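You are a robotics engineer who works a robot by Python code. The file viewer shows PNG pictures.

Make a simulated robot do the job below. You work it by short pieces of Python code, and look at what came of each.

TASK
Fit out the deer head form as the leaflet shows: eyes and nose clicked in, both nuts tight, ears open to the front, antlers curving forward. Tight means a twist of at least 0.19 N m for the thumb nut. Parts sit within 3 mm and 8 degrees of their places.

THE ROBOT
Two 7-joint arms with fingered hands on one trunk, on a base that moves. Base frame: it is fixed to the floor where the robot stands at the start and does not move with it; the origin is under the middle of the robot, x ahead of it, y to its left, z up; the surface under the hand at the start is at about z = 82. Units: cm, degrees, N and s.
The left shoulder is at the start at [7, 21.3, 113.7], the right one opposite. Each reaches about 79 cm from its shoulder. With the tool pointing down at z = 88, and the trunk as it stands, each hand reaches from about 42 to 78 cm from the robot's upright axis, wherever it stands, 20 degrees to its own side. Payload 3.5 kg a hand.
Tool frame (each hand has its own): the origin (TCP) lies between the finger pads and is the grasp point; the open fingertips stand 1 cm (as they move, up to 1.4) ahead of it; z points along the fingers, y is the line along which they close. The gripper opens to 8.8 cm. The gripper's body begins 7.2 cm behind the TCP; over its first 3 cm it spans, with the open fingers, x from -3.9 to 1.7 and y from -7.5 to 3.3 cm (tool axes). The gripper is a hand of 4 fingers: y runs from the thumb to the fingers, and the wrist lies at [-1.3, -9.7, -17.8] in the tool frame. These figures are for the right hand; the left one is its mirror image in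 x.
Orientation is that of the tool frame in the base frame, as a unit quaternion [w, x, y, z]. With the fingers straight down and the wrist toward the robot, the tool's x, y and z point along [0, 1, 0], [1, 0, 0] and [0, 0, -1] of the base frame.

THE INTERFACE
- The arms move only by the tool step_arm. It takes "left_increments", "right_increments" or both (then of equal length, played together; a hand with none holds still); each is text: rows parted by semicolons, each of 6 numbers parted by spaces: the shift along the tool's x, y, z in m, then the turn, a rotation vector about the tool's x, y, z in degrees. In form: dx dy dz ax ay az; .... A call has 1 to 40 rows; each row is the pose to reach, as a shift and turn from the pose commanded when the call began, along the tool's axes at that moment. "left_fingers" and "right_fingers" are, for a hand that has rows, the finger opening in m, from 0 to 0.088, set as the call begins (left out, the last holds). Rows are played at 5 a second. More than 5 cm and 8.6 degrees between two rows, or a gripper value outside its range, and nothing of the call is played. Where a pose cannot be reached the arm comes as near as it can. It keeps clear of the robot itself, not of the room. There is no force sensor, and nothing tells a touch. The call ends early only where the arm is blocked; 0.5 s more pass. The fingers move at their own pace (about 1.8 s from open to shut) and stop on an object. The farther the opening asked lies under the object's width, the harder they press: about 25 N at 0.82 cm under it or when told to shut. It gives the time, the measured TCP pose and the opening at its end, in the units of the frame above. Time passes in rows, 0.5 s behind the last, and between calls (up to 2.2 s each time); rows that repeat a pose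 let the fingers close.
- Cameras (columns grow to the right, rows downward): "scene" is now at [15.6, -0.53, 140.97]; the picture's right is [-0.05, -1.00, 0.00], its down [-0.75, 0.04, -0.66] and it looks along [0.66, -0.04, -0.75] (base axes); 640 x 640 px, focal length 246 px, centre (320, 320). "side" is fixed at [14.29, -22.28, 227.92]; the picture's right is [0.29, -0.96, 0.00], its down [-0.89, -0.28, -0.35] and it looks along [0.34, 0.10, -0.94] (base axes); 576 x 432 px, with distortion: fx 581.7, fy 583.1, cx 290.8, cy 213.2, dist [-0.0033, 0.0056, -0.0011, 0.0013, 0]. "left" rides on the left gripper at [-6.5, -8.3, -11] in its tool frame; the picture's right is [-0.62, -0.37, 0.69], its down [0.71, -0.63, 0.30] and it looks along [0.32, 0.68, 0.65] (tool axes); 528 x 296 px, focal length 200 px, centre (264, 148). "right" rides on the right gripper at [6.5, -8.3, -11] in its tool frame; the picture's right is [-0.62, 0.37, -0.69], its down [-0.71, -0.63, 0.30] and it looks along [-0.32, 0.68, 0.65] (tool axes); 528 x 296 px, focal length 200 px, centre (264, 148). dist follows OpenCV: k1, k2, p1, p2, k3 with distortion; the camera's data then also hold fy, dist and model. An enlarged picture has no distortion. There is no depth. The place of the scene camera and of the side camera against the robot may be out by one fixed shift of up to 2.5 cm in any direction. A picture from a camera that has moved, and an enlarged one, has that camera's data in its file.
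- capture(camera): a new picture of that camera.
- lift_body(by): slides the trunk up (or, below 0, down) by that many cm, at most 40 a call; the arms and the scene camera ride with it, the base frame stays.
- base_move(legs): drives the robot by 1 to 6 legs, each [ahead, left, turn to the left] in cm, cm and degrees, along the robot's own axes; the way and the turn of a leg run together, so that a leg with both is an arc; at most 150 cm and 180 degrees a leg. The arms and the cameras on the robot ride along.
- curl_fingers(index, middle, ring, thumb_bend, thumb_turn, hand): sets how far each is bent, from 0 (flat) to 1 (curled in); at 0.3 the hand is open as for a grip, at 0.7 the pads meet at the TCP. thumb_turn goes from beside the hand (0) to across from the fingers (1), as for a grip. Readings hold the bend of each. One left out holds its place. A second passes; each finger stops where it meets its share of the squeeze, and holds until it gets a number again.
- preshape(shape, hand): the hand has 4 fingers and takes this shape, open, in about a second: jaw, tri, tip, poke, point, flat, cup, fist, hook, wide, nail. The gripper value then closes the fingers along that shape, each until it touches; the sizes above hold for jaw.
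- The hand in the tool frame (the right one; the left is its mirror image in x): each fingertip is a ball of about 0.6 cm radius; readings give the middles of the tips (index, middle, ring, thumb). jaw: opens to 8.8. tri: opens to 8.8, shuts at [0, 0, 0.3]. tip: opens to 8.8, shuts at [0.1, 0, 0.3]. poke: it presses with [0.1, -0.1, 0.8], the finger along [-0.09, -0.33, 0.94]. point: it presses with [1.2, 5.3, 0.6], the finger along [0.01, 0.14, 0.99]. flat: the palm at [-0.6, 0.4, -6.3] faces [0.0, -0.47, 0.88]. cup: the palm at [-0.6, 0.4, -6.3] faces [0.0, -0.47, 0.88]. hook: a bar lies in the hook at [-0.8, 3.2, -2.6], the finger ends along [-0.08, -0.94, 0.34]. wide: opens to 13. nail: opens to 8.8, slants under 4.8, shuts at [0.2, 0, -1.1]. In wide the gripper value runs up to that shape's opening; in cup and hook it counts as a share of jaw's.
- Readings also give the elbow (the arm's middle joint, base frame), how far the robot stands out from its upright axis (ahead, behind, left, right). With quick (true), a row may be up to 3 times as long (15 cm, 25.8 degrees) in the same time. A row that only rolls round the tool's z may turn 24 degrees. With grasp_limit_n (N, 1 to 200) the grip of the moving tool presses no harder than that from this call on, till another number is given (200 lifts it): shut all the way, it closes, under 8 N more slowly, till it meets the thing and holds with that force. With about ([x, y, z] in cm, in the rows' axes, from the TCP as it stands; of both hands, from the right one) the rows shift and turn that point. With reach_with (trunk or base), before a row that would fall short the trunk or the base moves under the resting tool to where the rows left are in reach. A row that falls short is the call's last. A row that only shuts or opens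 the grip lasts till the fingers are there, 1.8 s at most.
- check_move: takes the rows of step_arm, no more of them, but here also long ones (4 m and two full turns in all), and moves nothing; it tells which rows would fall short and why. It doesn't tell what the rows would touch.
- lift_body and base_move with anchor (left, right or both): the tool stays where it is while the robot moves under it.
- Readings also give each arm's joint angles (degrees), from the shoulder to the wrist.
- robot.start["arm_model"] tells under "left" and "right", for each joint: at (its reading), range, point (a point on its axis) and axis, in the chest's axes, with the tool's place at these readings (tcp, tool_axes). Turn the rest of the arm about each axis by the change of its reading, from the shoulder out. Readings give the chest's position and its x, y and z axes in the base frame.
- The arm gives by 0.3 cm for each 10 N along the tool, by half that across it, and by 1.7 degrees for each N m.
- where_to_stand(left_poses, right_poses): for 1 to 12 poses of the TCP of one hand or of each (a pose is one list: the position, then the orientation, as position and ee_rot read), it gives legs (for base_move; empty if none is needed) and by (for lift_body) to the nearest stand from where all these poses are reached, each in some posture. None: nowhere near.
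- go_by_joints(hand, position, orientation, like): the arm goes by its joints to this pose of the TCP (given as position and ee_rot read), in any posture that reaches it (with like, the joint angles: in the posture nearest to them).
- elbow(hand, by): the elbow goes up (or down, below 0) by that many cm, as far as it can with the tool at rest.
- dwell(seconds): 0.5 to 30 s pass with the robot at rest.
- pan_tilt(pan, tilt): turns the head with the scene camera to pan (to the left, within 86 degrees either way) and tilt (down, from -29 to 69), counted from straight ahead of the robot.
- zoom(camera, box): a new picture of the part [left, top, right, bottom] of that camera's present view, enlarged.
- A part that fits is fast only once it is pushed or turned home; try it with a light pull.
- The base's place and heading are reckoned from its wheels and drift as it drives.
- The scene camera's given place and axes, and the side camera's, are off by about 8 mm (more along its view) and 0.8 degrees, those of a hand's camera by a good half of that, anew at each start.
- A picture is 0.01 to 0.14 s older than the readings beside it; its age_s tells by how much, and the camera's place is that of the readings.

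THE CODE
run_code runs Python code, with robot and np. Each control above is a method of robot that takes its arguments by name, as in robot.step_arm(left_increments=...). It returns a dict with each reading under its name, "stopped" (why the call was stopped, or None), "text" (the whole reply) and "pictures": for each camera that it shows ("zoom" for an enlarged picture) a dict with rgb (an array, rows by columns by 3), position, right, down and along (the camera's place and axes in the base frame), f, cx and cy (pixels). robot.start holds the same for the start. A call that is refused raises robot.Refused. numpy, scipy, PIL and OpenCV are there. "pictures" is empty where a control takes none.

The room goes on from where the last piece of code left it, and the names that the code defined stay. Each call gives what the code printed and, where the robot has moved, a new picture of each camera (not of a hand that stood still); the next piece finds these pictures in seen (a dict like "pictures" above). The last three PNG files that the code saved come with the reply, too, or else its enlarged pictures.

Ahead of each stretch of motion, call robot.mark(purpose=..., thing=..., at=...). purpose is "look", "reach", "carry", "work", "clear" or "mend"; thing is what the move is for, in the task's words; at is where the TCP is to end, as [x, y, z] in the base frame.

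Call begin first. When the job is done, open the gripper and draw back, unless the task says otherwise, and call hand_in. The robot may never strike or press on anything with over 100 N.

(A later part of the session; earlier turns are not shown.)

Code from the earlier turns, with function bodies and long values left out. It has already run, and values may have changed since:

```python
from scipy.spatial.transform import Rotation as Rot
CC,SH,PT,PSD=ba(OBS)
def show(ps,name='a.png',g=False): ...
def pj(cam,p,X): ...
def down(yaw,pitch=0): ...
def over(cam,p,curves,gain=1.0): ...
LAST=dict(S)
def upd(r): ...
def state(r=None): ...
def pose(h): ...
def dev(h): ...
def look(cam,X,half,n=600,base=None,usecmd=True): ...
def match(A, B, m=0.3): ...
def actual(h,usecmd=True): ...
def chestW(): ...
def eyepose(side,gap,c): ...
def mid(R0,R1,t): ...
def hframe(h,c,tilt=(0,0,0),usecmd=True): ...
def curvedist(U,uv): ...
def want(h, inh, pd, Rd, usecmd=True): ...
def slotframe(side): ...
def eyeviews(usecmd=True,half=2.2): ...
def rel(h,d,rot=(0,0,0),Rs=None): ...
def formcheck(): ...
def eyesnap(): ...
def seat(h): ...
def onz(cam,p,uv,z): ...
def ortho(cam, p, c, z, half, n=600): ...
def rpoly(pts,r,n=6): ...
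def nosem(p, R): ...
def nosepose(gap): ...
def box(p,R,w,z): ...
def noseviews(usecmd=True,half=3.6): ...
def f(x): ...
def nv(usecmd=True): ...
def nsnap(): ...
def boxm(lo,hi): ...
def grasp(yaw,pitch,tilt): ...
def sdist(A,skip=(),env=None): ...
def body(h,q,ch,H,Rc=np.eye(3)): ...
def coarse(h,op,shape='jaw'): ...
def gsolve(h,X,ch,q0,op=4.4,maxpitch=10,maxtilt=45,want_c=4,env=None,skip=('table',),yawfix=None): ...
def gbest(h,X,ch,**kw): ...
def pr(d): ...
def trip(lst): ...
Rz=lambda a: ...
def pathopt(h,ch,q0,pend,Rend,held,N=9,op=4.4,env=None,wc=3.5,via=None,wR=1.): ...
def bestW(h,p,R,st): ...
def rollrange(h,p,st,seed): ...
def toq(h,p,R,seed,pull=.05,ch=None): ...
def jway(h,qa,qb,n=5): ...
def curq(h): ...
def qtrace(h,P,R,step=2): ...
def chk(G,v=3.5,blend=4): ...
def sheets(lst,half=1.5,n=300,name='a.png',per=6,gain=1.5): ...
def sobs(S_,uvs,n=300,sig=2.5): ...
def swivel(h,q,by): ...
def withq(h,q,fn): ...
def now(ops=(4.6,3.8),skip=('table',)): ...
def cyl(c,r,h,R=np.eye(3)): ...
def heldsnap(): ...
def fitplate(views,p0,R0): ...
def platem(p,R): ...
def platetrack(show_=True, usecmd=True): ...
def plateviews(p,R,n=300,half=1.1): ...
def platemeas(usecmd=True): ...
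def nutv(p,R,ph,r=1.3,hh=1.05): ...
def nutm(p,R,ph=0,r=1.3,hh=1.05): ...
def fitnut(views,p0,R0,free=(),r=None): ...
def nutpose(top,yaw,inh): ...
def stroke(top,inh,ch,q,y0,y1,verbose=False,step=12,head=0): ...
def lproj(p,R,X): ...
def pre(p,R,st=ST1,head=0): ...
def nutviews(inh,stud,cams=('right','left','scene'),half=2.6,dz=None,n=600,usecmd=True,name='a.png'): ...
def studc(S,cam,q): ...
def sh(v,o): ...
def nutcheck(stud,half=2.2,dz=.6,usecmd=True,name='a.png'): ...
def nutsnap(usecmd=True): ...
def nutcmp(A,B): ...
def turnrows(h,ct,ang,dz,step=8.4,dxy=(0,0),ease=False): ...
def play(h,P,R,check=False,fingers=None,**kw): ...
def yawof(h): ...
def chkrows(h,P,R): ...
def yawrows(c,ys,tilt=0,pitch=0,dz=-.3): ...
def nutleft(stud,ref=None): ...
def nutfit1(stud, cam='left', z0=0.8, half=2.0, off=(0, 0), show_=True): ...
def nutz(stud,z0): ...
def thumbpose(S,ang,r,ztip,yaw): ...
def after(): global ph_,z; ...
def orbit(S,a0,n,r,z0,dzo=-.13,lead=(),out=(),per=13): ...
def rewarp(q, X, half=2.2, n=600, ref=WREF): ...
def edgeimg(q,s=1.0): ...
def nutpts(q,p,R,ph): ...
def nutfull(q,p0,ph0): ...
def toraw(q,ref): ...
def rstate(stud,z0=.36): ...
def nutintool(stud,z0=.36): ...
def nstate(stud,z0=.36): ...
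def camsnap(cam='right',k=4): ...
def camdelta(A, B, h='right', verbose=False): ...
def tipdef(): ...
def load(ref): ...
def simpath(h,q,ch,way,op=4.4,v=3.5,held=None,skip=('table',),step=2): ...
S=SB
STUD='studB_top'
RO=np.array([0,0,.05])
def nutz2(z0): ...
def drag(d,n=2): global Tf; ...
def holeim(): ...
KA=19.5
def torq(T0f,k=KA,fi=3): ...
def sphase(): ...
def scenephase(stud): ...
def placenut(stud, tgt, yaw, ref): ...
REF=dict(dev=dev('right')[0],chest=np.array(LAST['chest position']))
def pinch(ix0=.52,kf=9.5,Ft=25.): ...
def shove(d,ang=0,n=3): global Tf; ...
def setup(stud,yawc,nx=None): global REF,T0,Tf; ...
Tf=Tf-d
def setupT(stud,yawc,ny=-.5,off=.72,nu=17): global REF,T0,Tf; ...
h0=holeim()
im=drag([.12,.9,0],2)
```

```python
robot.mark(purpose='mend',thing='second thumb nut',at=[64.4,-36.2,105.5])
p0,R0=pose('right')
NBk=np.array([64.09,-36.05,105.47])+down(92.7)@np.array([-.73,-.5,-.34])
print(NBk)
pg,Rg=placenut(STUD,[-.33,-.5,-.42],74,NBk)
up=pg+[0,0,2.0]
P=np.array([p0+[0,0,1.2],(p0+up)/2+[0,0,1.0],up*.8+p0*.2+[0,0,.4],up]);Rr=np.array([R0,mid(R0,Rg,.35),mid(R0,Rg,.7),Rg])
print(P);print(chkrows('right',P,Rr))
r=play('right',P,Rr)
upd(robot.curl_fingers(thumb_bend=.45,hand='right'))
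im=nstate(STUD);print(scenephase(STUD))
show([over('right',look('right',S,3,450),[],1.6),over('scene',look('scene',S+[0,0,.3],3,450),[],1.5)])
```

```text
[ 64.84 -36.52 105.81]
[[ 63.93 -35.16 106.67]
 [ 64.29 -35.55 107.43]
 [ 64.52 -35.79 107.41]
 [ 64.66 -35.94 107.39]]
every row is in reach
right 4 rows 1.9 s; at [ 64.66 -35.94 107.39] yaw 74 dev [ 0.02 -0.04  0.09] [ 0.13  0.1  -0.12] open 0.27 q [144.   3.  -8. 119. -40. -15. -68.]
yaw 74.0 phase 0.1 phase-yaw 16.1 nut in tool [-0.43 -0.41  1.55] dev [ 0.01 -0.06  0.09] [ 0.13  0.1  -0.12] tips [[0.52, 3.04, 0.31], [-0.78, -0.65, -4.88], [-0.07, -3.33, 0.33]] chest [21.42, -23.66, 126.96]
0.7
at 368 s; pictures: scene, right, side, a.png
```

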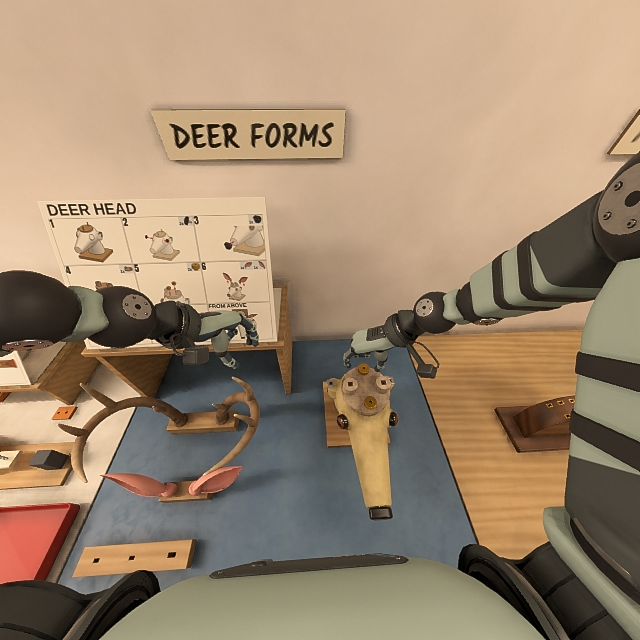

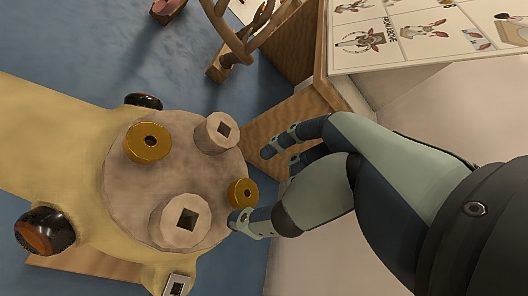

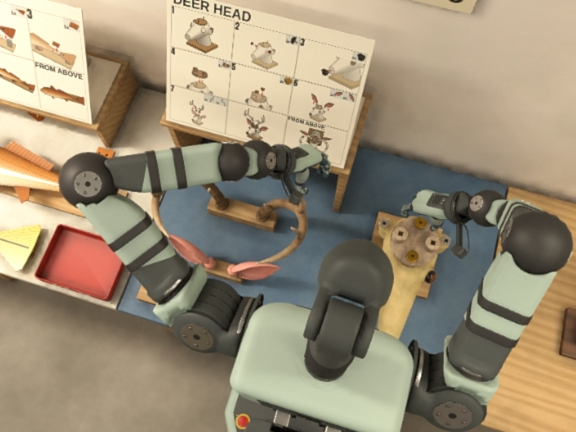

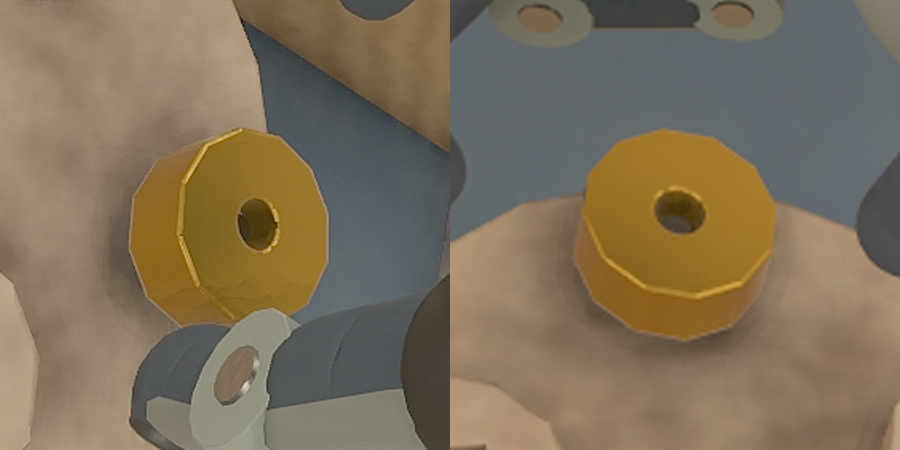

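```python
robot.mark(purpose='work',thing='second thumb nut',at=[65.4,-33.5,105.4])
hB0=holeim()
p0,R0=pose('right')
side0=look('side',PT['earL'],12,500)
r=play('right',np.array([p0+[0,0,-1.0],p0+[0,0,-1.95]]),np.array([R0,R0]))
nstate(STUD);REF=dict(dev=dev('right')[0],chest=np.array(LAST['chest position']));Tf=nutintool(STUD)[0].copy()
upd(robot.curl_fingers(thumb_bend=.75,hand='right'))
im=nstate(STUD);torq(Tf)
t,_=nutintool(STUD);tip=np.array(LAST['right_fingertips'][3]);lead=np.degrees(np.arctan2(tip[0]-t[0],t[1]-tip[1]))
if 2<lead<18:
    im=drag([0,2.2,0],3);print(LAST['right_bend'])
side1=look('side',PT['earL'],12,500);print(match(side0,side1,.25) )
show([im,over('scene',look('scene',S+[0,0,.3],3,450),[],1.5)])
```

```text
right 2 rows 0.7 s; at [ 64.66 -35.94 105.44] yaw 74 dev [-0.04 -0.09 -0.07] [ 0.13  0.1  -0.12] open 4.92 q [141.   3.  -8. 119. -40. -12. -70.]
yaw 74.0 phase 0.5 phase-yaw 16.5 nut in tool [-0.36 -0.45 -0.36] dev [-0.04 -0.09 -0.07] [ 0.13  0.1  -0.12] tips [[0.52, 3.04, 0.31], [-0.78, -0.65, -4.88], [0.03, -3.4, 0.34]] chest [21.46, -23.67, 126.96]
yaw 74.0 phase 0.8 phase-yaw 16.8 nut in tool [-0.43  0.59 -0.43] dev [ 0.24 -1.17  0.14] [0.5  0.28 0.24] tips [[0.52, 3.04, 0.31], [-0.78, -0.65, -4.88], [-0.18, -1.04, 0.36]] chest [21.09, -24.21, 127.08]
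   shift [ 0.07 -1.05] normal 20 N tangent 2 N torque 0.02 tip-nut [ 0.25 -1.64] lead 9
   shift [ 0.28 -1.08] normal 22 N tangent -2 N torque -0.03 tip-nut [ 0.25 -1.64] lead 9
right 3 rows 1.0 s; at [ 65.27 -33.83 105.44] yaw 74 dev [-0.04 -1.59  0.05] [1.18 0.18 0.46] open 4.23 q [140.   1.  -5. 117. -38. -12. -66.]
yaw 74.0 phase 4.6 phase-yaw 20.6 nut in tool [-0.2  -1.89 -0.35] dev [-0.04 -1.59  0.05] [1.18 0.18 0.46] tips [[0.52, 3.04, 0.31], [-0.78, -0.65, -4.88], [-0.06, -2.7, 0.5]] chest [21.11, -24.68, 127.04]
   shift [-0.17 -0.76] normal 14 N tangent 6 N torque 0.07 tip-nut [ 0.14 -0.81] lead 10
   shift [-0.  -1.5] normal 29 N tangent 5 N torque 0.06 tip-nut [ 0.14 -0.81] lead 10
[0.49, 1.0, 0.95, 0.34, 1.0]
(array([-0.42, -0.05]), 0.9523366093635559)
at 371 s; pictures: scene, right, left, side, a.png
```

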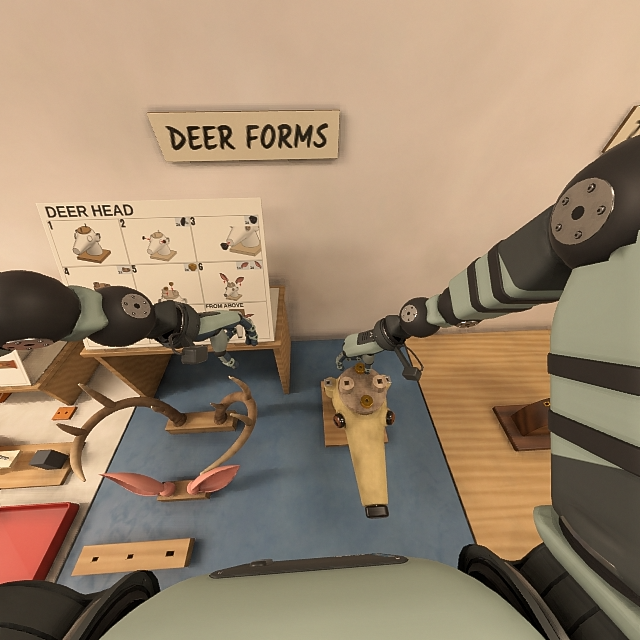

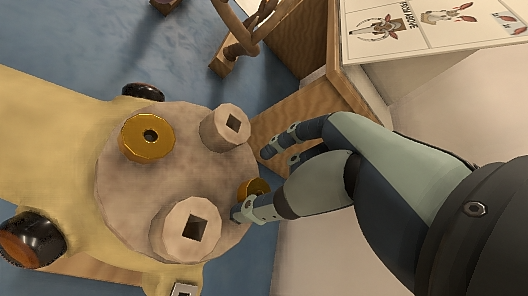

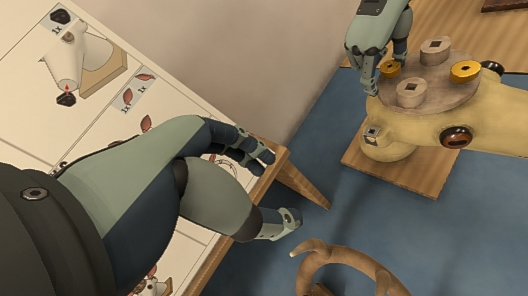

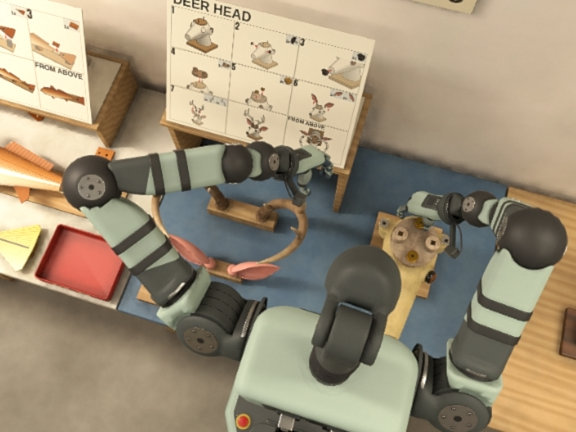

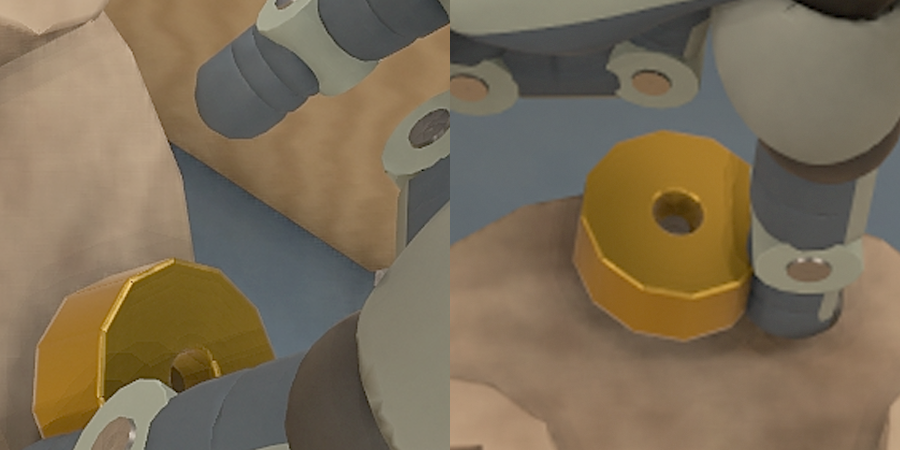

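```python
print(LAST['text'][-1500:])
a=look('scene',S+[0,0,2.5],6,640);b=look('left',S+[0,0,2.5],6,640)
show([over('scene',a,[],1.6),over('left',b,[],1.6)])
```

```text
time: 0.0
left_position: [51.23, 17.43, 123.15]
left_ee_rot: [0.0, 0.707, 0.707, 0.0]
left_opening: 8.77
left_shape: jaw
left_bend: [0.3, 0.3, 0.3, 0.3, 0.97]
left_fingertips: [[-0.53, 4.91, 0.22], [0.79, 5.05, 0.33], [2.36, 4.97, -0.06], [0.05, -5.03, 0.12]]
left_joint angles: [164.7, 20.6, 41.8, 90.3, 56.8, -34.7, -25.0]
left_elbow: [16.34, 30.08, 140.46]
right_position: [53.92, -16.29, 127.47]
right_ee_rot: [0.0, 0.707, 0.708, 0.0]
right_opening: 8.77
right_shape: jaw
right_bend: [0.3, 0.3, 0.3, 0.3, 0.97]
right_fingertips: [[0.56, 4.95, 0.19], [-0.94, 5.01, 0.3], [-2.27, 5.01, -0.01], [0.0, -4.98, 0.11]]
right_joint angles: [156.0, 14.3, 50.8, 67.2, 72.1, -37.6, -40.9]
right_elbow: [20.73, -26.39, 139.77]
trunk travel left (down, up): [-70.0, 14.0]
robot x, y, heading: [0.16, 0.01, -0.2]
stands out: [60.2, 26.5, 37.4, 34.2]
chest position: [0.23, 0.0, 113.74]
chest axes: [[1.0, 0.0, -0.0027], [0.0, 1.0, -0.0001], [0.0027, 0.0001, 1.0]]
head pan, tilt: [-3.1, 48.2]
at 371 s; pictures: a.png
```

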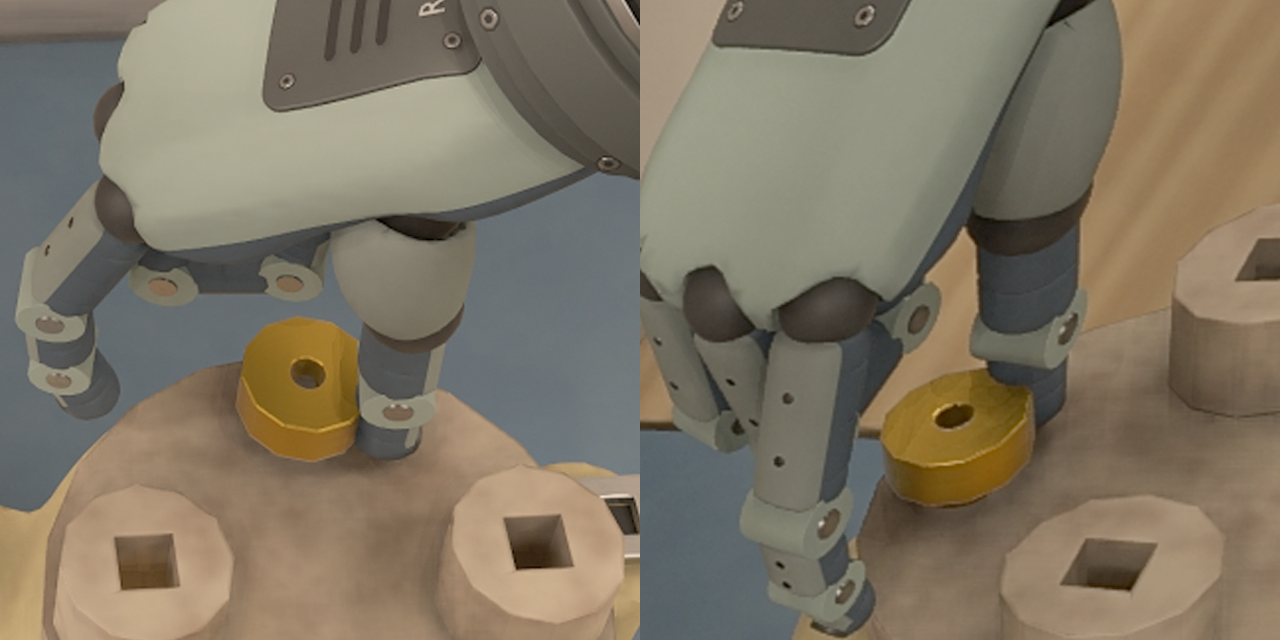

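```python
def torq2(k=KA,fi=3):
    sh=(dev('right')[0]-REF['dev']);t=Tf-sh;tip=np.array(LAST['right_fingertips'][fi]);r_=(tip-t)[:2];n=r_/np.linalg.norm(r_);F=-k*sh[:2]
    ch=pose('right')[1].T@(np.array(LAST['chest position'])-REF['chest'])
    print('shift',sh,'chest',ch,'F',F,'normal %.0f tangent %.0f T %.2f'%(-F@n,n[0]*F[1]-n[1]*F[0],.0128*(n[0]*F[1]-n[1]*F[0])),'tip',tip,'tip-nut',r_,'lead %.0f'%np.degrees(np.arctan2(r_[0],-r_[1])),'bend',LAST['right_bend'],'scenephase',scenephase(STUD),'rot',dev('right')[1])
def drag2(d,n=2):
    global Tf
    p0,R0=pose('right');d=np.array(d,float);Tf=Tf-d
    r=play('right',np.array([p0+R0@d*(k+1)/n for k in range(n)]),np.array([R0]*n));torq2()
torq2()
drag2([.3,1.0,0],2)
a=look('scene',S+[0,0,1.5],4,640);b=look('left',S+[0,0,1.5],4,640)
show([over('scene',a,[],1.6),over('left',b,[],1.6)])
```

```text
shift [-0.   -1.5   0.12] chest [ 0.06 -1.07 -0.08] F [ 0.02 29.32] normal 29 tangent 6 T 0.07 tip [-0.06 -2.7   0.5 ] tip-nut [ 0.3  -1.55] lead 11 bend [0.49, 1.0, 0.95, 0.34, 1.0] scenephase 30.0 rot [1.18 0.18 0.46]
right 2 rows 0.9 s; at [ 65.26 -32.78 105.44] yaw 74 dev [ 0.03 -1.81  0.09] [1.05 0.09 0.93] open 5.29 q [140.   0.  -4. 117. -38. -10. -64.]
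shift [ 0.08 -1.72  0.16] chest [ 0.09 -1.11 -0.08] F [-1.5  33.47] normal 33 tangent 3 T 0.04 tip [-0.48 -3.74  0.43] tip-nut [ 0.26 -1.8 ] lead 8 bend [0.49, 1.0, 0.95, 0.33, 1.0] scenephase 29.7 rot [1.05 0.09 0.93]
at 372 s; pictures: scene, right, side, a.png
```

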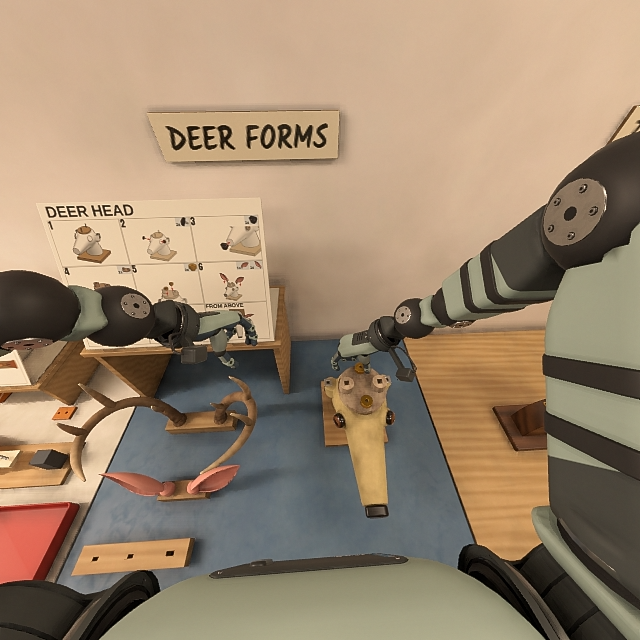

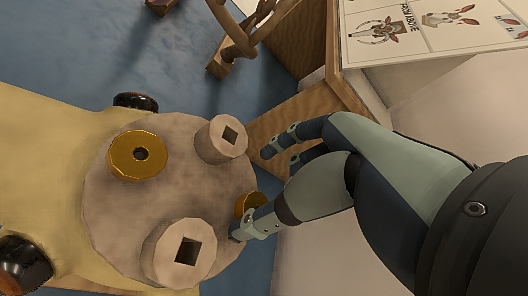

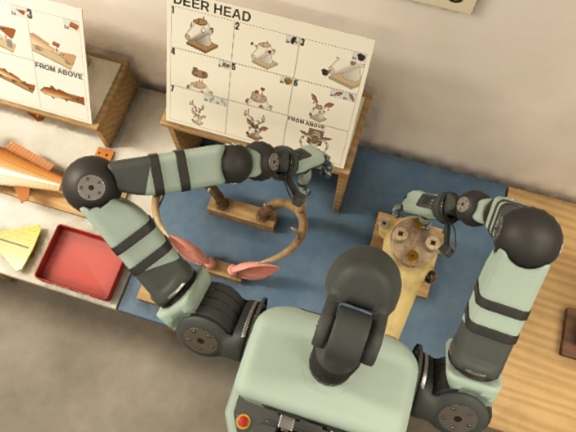

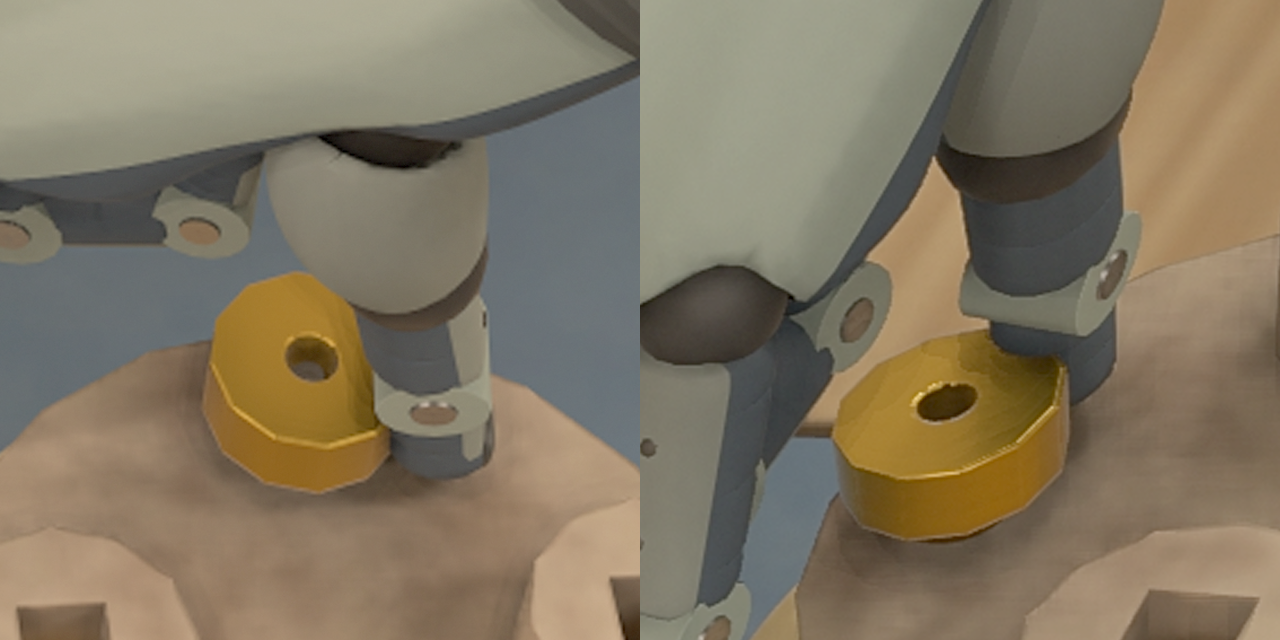

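```python
print(LAST['chest axes'])
drag2([.9,0,0],2)
print(LAST['chest axes'])
a=look('scene',S+[0,0,1.5],4,640);b=look('left',S+[0,0,1.5],4,640)
show([over('scene',a,[],1.6),over('left',b,[],1.6)])
```

```text
[[1.0, 0.0059, 0.0006], [-0.0059, 1.0, 0.0063], [-0.0006, -0.0063, 1.0]]
right 2 rows 0.9 s; at [ 64.39 -32.54 105.44] yaw 74 dev [-0.03  0.6   0.  ] [ 0.34 -0.05 -0.12] open 2.29 q [141.  -0.  -3. 119. -38.  -9. -65.]
shift [0.01 0.69 0.07] chest [ 0.2   0.34 -0.02] F [ -0.21 -13.4 ] normal 13 tangent -5 T -0.06 tip [-0.25 -0.83  0.32] tip-nut [1.32 3.51] lead 159 bend [0.49, 1.0, 0.95, 0.76, 1.0] scenephase 29.7 rot [ 0.34 -0.05 -0.12]
[[1.0, 0.0088, -0.003], [-0.0088, 1.0, -0.0036], [0.003, 0.0036, 1.0]]
at 372 s; pictures: scene, right, left, side, a.png
```

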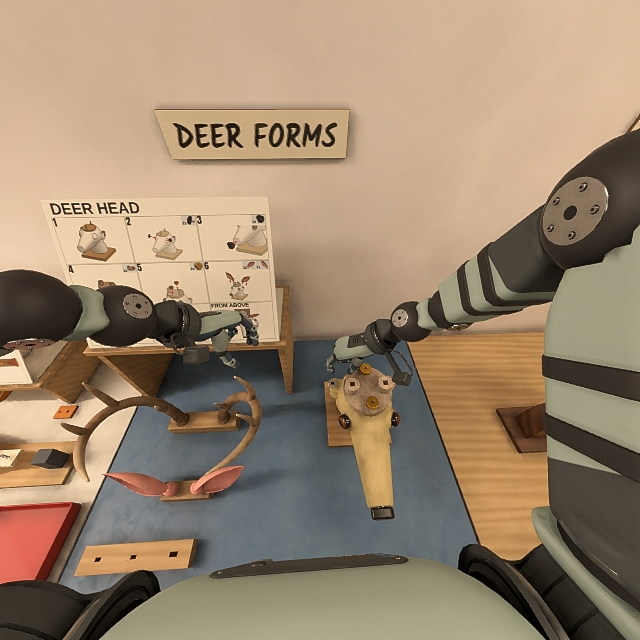

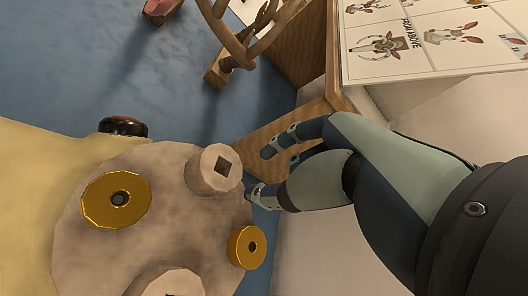

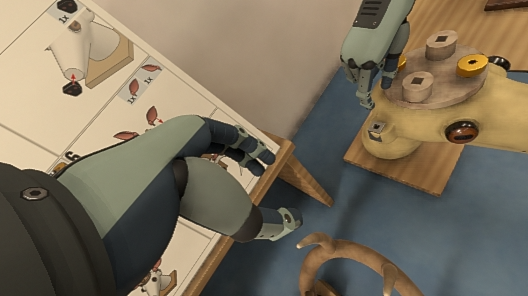

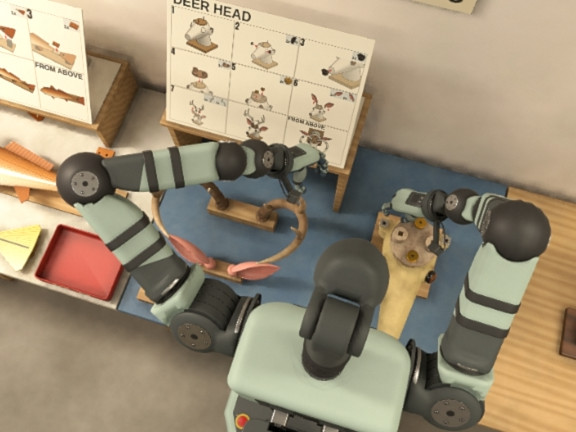

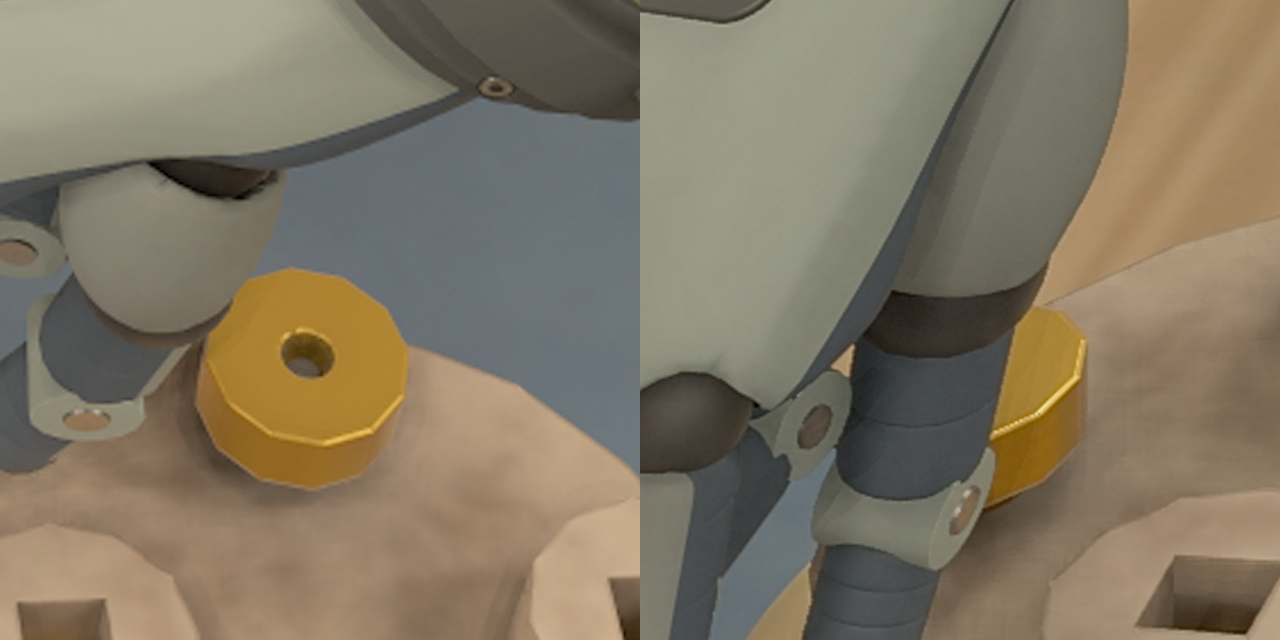

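```python
robot.mark(purpose='mend',thing='second thumb nut',at=[63.8,-35.0,107.4])
NBk=np.array([64.88,-36.47,105.80])
p0,R0=pose('right');Rg=down(86)
tipT=np.array([-.03,-1.8,.35])
cont=NBk+[-1.0,-.3,0]
pg=cont+[0,0,.6+.55]-Rg@tipT
print(pg)
P=np.array([p0+[0,0,1.2],p0*.7+pg*.3+[0,0,1.4],p0*.3+pg*.7+[0,0,.7],pg]);Rr=np.array([R0,mid(R0,Rg,.33),mid(R0,Rg,.7),Rg])
print(P,chkrows('right',P,Rr))
r=play('right',P,Rr,grasp_limit_n=200)
upd(robot.curl_fingers(thumb_bend=.6,hand='right'))
im=nstate(STUD);print(scenephase(STUD),LAST['right_bend'],LAST['chest axes'])
show([over('right',look('right',S+[0,0,.5],2.5,450),[],1.6),over('scene',look('scene',S+[0,0,.6],2.5,450),[],1.5),over('left',look('left',S+[0,0,.6],2.5,450),[],1.5)])
show([hB0,holeim()],'b.png')
```

```text
[ 63.98 -34.97 107.3 ]
[[ 64.39 -32.54 106.64]
 [ 64.27 -33.27 107.4 ]
 [ 64.1  -34.24 107.44]
 [ 63.98 -34.97 107.3 ]] every row is in reach
right 4 rows 1.3 s; at [ 63.98 -34.97 107.3 ] yaw 86 dev [0.   0.01 0.01] [ 0.11 -0.   -0.08] open 2.11 q [142.   3.  -7. 115. -43. -22. -75.]
yaw 86.0 phase 0.6 phase-yaw 4.6 nut in tool [-1.05 -1.43  1.46] dev [0.01 0.04 0.03] [ 0.11 -0.   -0.08] tips [[0.52, 3.04, 0.31], [-0.78, -0.65, -4.88], [0.05, -1.7, 0.24]] chest [21.4, -23.81, 127.0]
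29.4 [0.49, 1.0, 0.95, 0.6, 1.0] [[1.0, 0.0064, -0.0028], [-0.0064, 1.0, -0.0006], [0.0028, 0.0006, 1.0]]
at 375 s; pictures: scene, right, left, side, a.png, b.png
```

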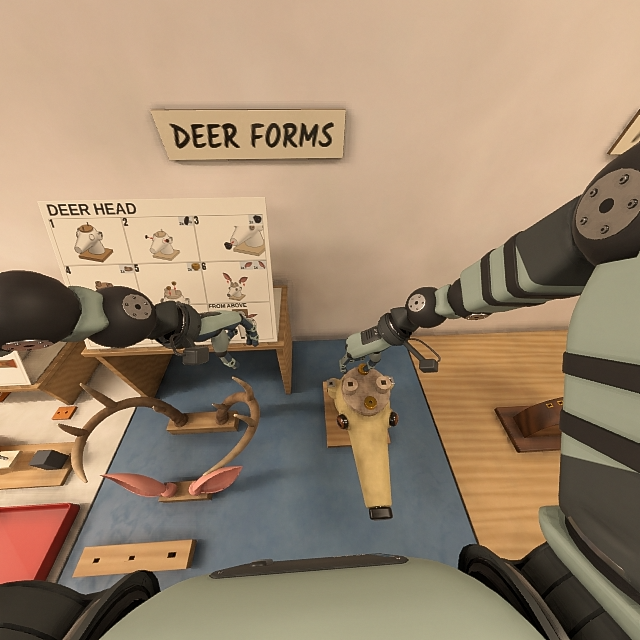

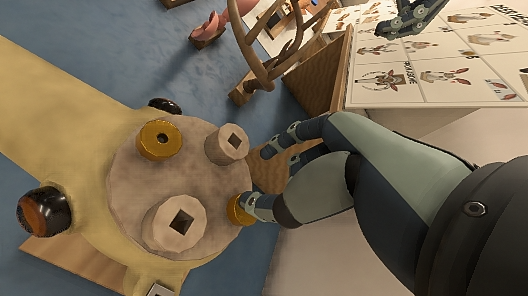

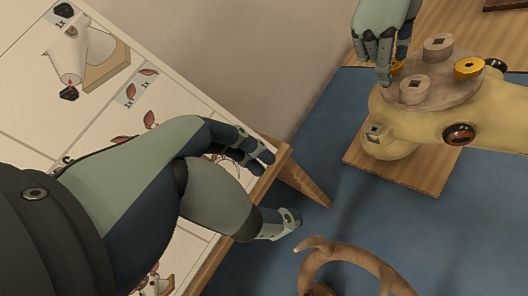

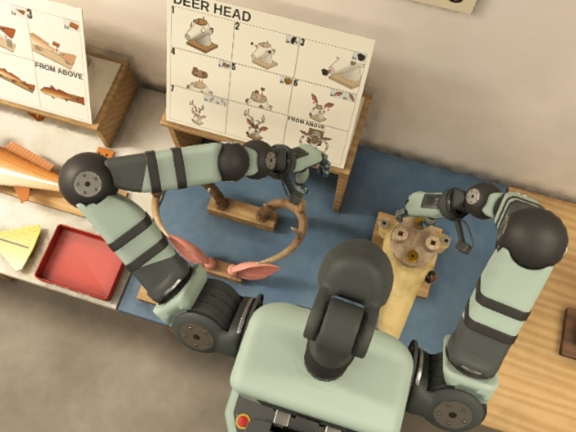

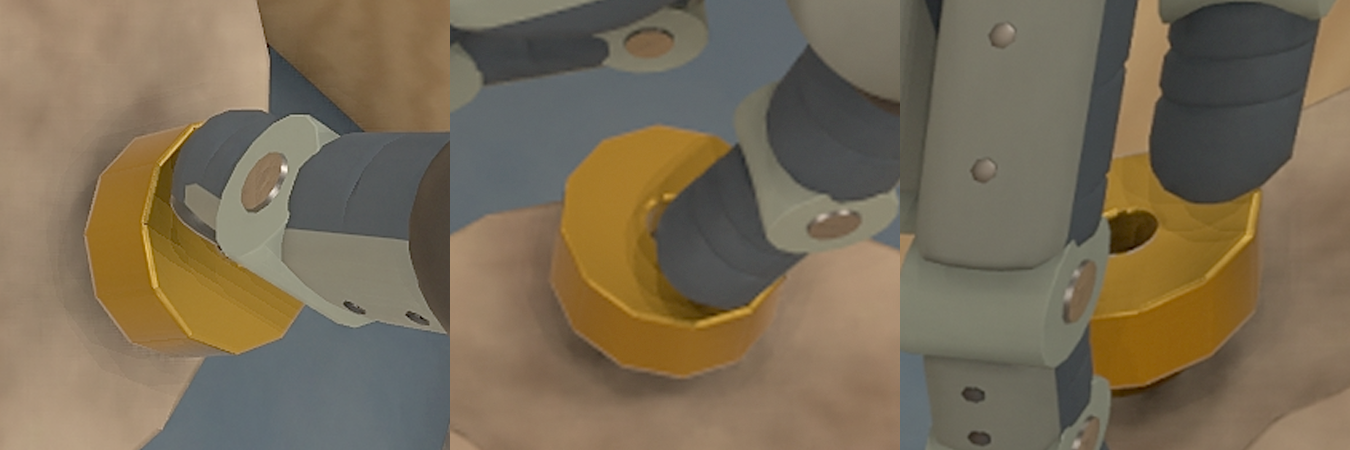

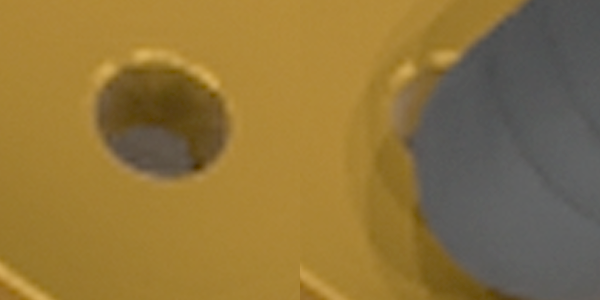

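```python
qs=look('scene',S+[0,0,.6],2.5,450);ql=look('left',S+[0,0,.6],2.5,450);qr=look('right',S+[0,0,.5],2.5,450)
pa,Ra=actual('right');tipW=pa+Ra@np.array(LAST['right_fingertips'][3])
for c,q in(('scene',qs),('left',ql),('right',qr)): print(c,'nut',pj(c,q,NBk),'stud',pj(c,q,S+[0,0,.33]),'tip',pj(c,q,tipW))
show([qr,qs,ql],g=True)
```

```text
scene nut [[212.03 217.26]] stud [[221.74 237.81]] tip [[259.5  245.47]]
left nut [[202.13 242.22]] stud [[226.3  244.02]] tip [[315.03 144.38]]
right nut [[236.63 229.05]] stud [[215.4 226.6]] tip [[232.85 172.66]]
at 375 s; pictures: a.png
```

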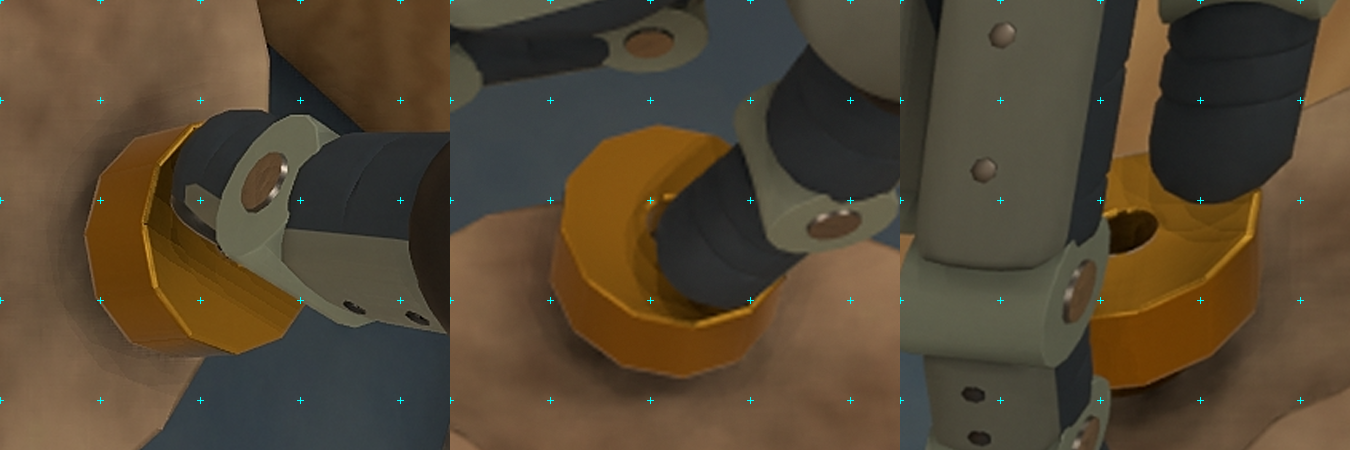

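```python
for cams in (['scene','left'],['scene','left','right'],['left','right'],['scene','right']):
    Q=dict(scene=qs,left=ql,right=qr);N_=dict(scene=(220,220),left=(228,231),right=(236,229));T_=dict(scene=(263,252),left=(309,146),right=(232,170))
    a=trip([(c,Q[c],N_[c]) for c in cams]);b=trip([(c,Q[c],T_[c]) for c in cams]);print(cams,a,b,b-a)
print(tipW-NBk)
```

```text
['scene', 'left'] [ 64.66 -36.49 105.98] [ 63.83 -36.71 106.88] [-0.83 -0.21  0.9 ]
['scene', 'left', 'right'] [ 64.72 -36.54 105.93] [ 63.78 -36.64 106.97] [-0.94 -0.1   1.04]
['left', 'right'] [ 64.7  -36.55 105.93] [ 63.81 -36.61 106.98] [-0.89 -0.06  1.05]
['scene', 'right'] [ 64.79 -36.53 105.9 ] [ 63.71 -36.66 107.04] [-1.08 -0.13  1.14]
[-1.09 -0.17  1.19]
at 375 s; pictures: none, as the robot has not moved
```

```python
robot.mark(purpose='work',thing='second thumb nut',at=[64.5,-32.0,104.8])
def setref():
    global REF
    p,R=pose('right');REF=dict(dev=dev('right')[0],devW=R@dev('right')[0],chest=np.array(LAST['chest position']),ax=np.array(LAST['chest axes']).T)
def forces(NB,pr=True):
    p,R=pose('right');d=R@dev('right')[0]-REF['devW'];c=np.array(LAST['chest position']);A=np.array(LAST['chest axes']).T
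    w=Rot.from_matrix(A@REF['ax'].T).as_rotvec();dc=c-REF['chest'];ind=dc+np.cross(w,p-chestW()[0] if isinstance(chestW(),tuple) else p-c)
    arm=d-ind;N=arm[2]/.03;rel=p-c
    # lateral force on the hand: whole-robot give, less the tilt from the vertical force
    Fx=(d[0]+rel[0]*N/105/31)*KA;Fy=(d[1]+rel[1]*N/105/31)*KA
    Fc=(dc[:2]+rel[:2]*N/105/30)*30
    tip=p+d+REF['devW']*0+R@np.array(LAST['right_fingertips'][3])-NB
    F=-np.array([Fx,Fy]);T=-(tip[0]*F[1]-tip[1]*F[0])/100
    print('dev',d,'chest',dc,'w',w*1000,'arm',arm,'N %.0f'%N,'F on nut',F,'by chest',-Fc,'tip-nut',tip,'T %.2f'%T,'tip',LAST['right_fingertips'][3],'bend',LAST['right_bend'][3],'rot',dev('right')[1],'phase',scenephase(STUD))
    return N,F,tip,T
def pushW(way):
    p0,R0=pose('right');P=p0+np.array(way,float);r=play('right',P,np.array([R0]*len(P)))
def three():
    show([over('right',look('right',S+[0,0,.5],2.5,450),[],1.6),over('scene',look('scene',S+[0,0,.6],2.5,450),[],1.5),over('left',look('left',S+[0,0,.6],2.5,450),[],1.5)])
setref();NBt=tipW-np.array([-.98,-.15,1.1])
pushW([[0,-.15,-.5],[.1,.15,-1.1],[.22,.5,-1.7]]);forces(NBt);three()
```

```text
right 3 rows 1.1 s; at [ 64.2  -34.47 105.6 ] yaw 86 dev [ 0.08  0.01 -1.06] [ 0.79 -0.26 -0.19] open 3.73 q [141.   2.  -6. 114. -42. -21. -74.]
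dev [-0.07 -0.03  1.09] chest [-0.43  0.06  0.13] w [ 0.11 -3.85 -0.4 ] arm [ 0.28 -0.08  0.8 ] N 27 F on nut [-5.55  2.3 ] by chest [1.97 0.91] tip-nut [-0.92 -0.33  0.47] T 0.04 tip [0.12, -2.33, 0.33] bend 0.56 rot [ 0.79 -0.26 -0.19] phase 0.1
at 376 s; pictures: scene, right, side, a.png
```

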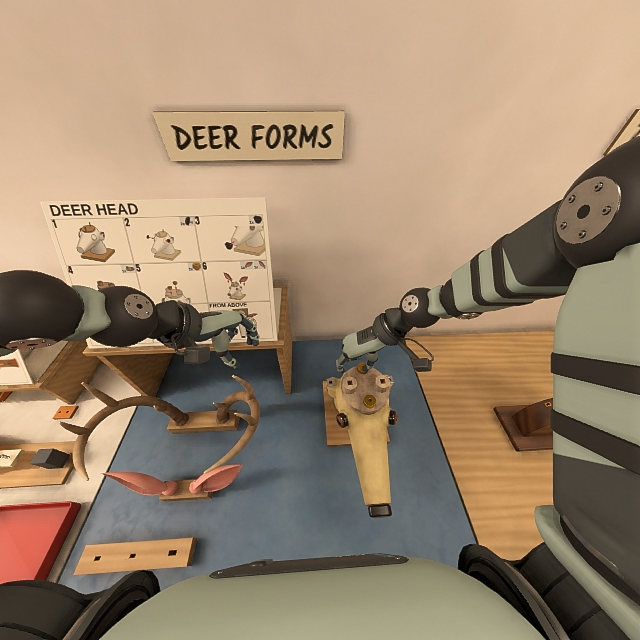

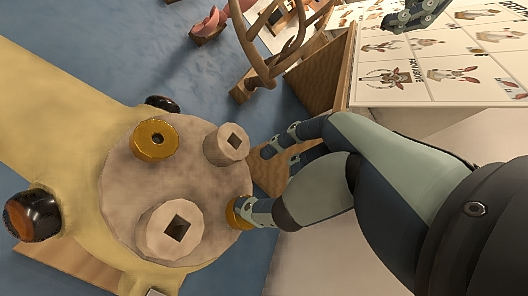

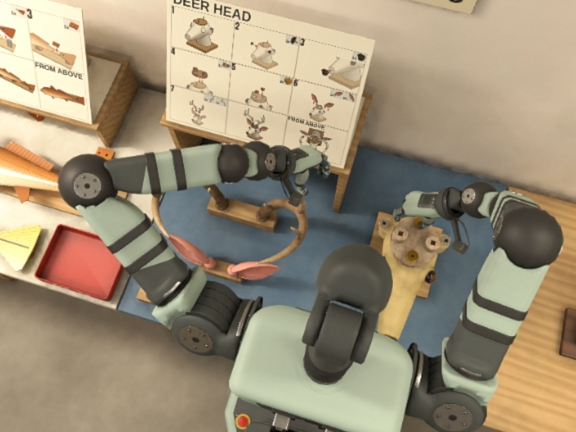

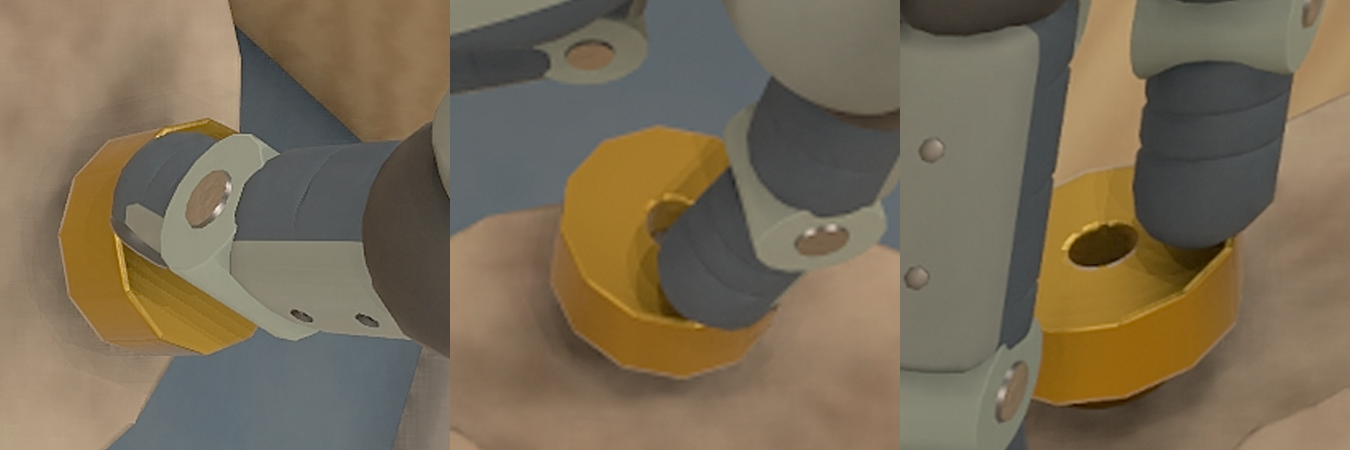

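```python
def tiltR(yaw,al):
    R=down(yaw);return R@Rot.from_rotvec([-np.radians(al),0,0]).as_matrix()
print(tiltR(86,14)[:,2])
def cmdfor(tipw,R,tt,N,Fy,yaw):
    y=down(yaw)[:,1];F=Fy*y+np.array([0,0,-N]);z=R[:,2]
    return tipw-R@np.array(tt)+.051*Fy*y+np.array([.004*N,-.004*N,-.025*N])+.015*(F@z)*z
def forces(NB):
    p,R=pose('right');d=R@dev('right')[0]-REF['devW'];c=np.array(LAST['chest position']);A=np.array(LAST['chest axes']).T
    w=Rot.from_matrix(A@REF['ax'].T).as_rotvec();dc=c-REF['chest'];rel=p-c;arm=d-dc-np.cross(w,rel);z=R[:,2]
    C=np.array([[.051,0,-.004],[0,.051,.004],[-.008,.002,.025]])+.015*np.outer(z,z)
    F=-np.linalg.solve(C,d);Fa=-np.linalg.solve(.015*np.eye(3)+.015*np.outer(z,z),arm);N=-F[2]
    Fc=-(dc[:2]+rel[:2]*N/105/30)*30
    tip=p+d+REF['devW']+R@np.array(LAST['right_fingertips'][3])-NB
    T=-(tip[0]*F[1]-tip[1]*F[0])/100
    print('dev',d,'chest',dc,'w',w*1000,'\n F',F,'by arm',Fa,'by chest',Fc,'tip-nut',tip,'T %.2f'%T,'tip',LAST['right_fingertips'][3],'bend',LAST['right_bend'][3],'rot',dev('right')[1],'phase',scenephase(STUD))
    return F,tip,T
F,tp,T=forces(NBt)
def lean(NB,tp,al,N,Fy,tt,yaw,n=3,go=True):
    p0,R0=pose('right');R=tiltR(yaw,al);pg=cmdfor(NB+tp,R,tt,N,Fy,yaw)
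    t0=np.array(LAST['right_fingertips'][3]);a=p0+R0@t0;b=pg+R@t0
    Rr=np.array([mid(R0,R,(k+1)/n) for k in range(n)]);P=np.array([a+(b-a)*(k+1)/n-Rr[k]@t0 for k in range(n)])
    print('cmd tip shift',b-a,chkrows('right',P,Rr))
    if go: play('right',P,Rr);return forces(NB)
lean(NBt,tp+[0,-.1,-.04],23,56,26,[.05,-2.6,.33],86,go=False)
lean(NBt,tp+[0,-.08,-.03],14,42,14,[.05,-2.5,.33],86,go=False)
```

```text
[ 0.02  0.24 -0.97]
dev [-0.07 -0.03  1.09] chest [-0.43  0.06  0.13] w [ 0.11 -3.85 -0.4 ] 
 F [ -0.83   2.76 -27.55] by arm [-18.9    5.05 -26.49] by chest [1.56 1.01] tip-nut [-0.94 -0.29  0.44] T 0.03 tip [0.12, -2.33, 0.33] bend 0.56 rot [ 0.79 -0.26 -0.19] phase 0.0
cmd tip shift [ 0.21  1.62 -1.13] every row is in reach
cmd tip shift [ 0.09  0.81 -0.62] every row is in reach
at 376 s; pictures: scene, side, 1632_zoom.png
```

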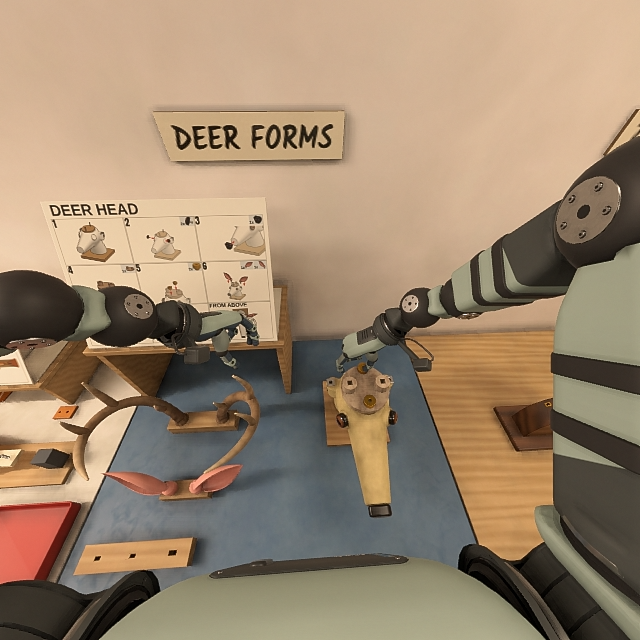

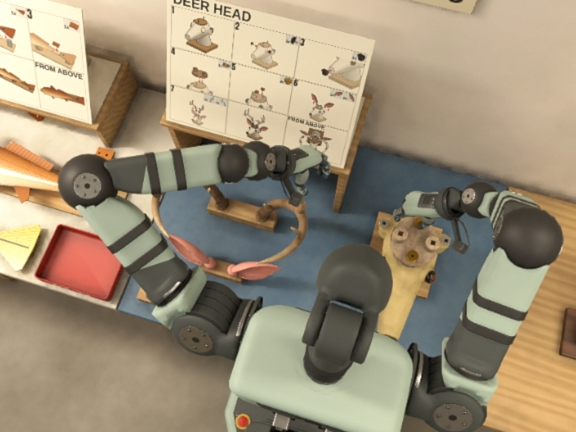

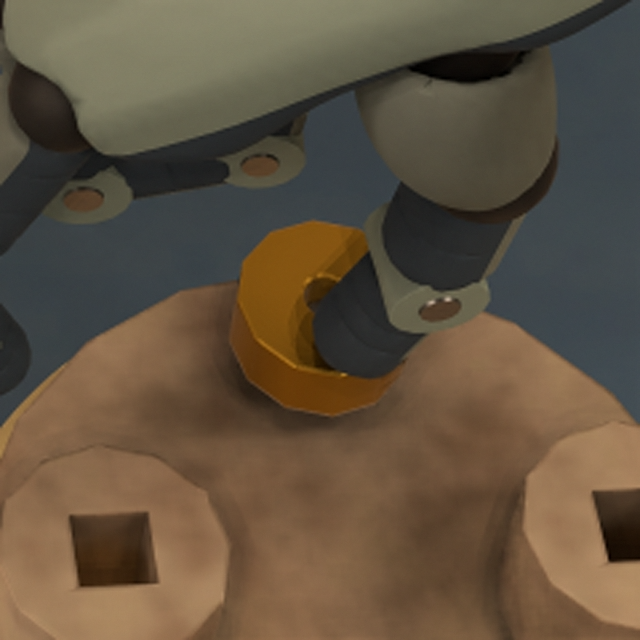

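```python
F,tp,T=lean(NBt,tp+[0,-.08,-.03],15,43,15,[.05,-2.5,.33],86,n=3);three()
```

```text
cmd tip shift [ 0.1   0.87 -0.66] every row is in reach
right 3 rows 1.1 s; at [ 64.28 -33.77 105.53] yaw 86 dev [ 0.15 -0.18 -0.59] [ 0.85 -0.38  0.24] open 2.14 q [134.  13.  -6. 113. -50. -20. -81.]
dev [-0.17 -0.35  0.56] chest [-0.41 -0.29 -0.05] w [ 3.01 -2.94  1.  ] 
 F [  2.09   6.88 -13.54] by arm [-11.81   6.89 -16.77] by chest [6.72 9.95] tip-nut [-0.41  1.86  0.45] T 0.07 tip [-0.29, -0.44, -0.41] bend 0.6 rot [ 0.85 -0.38  0.24] phase 25.8
at 377 s; pictures: scene, right, side, a.png
```

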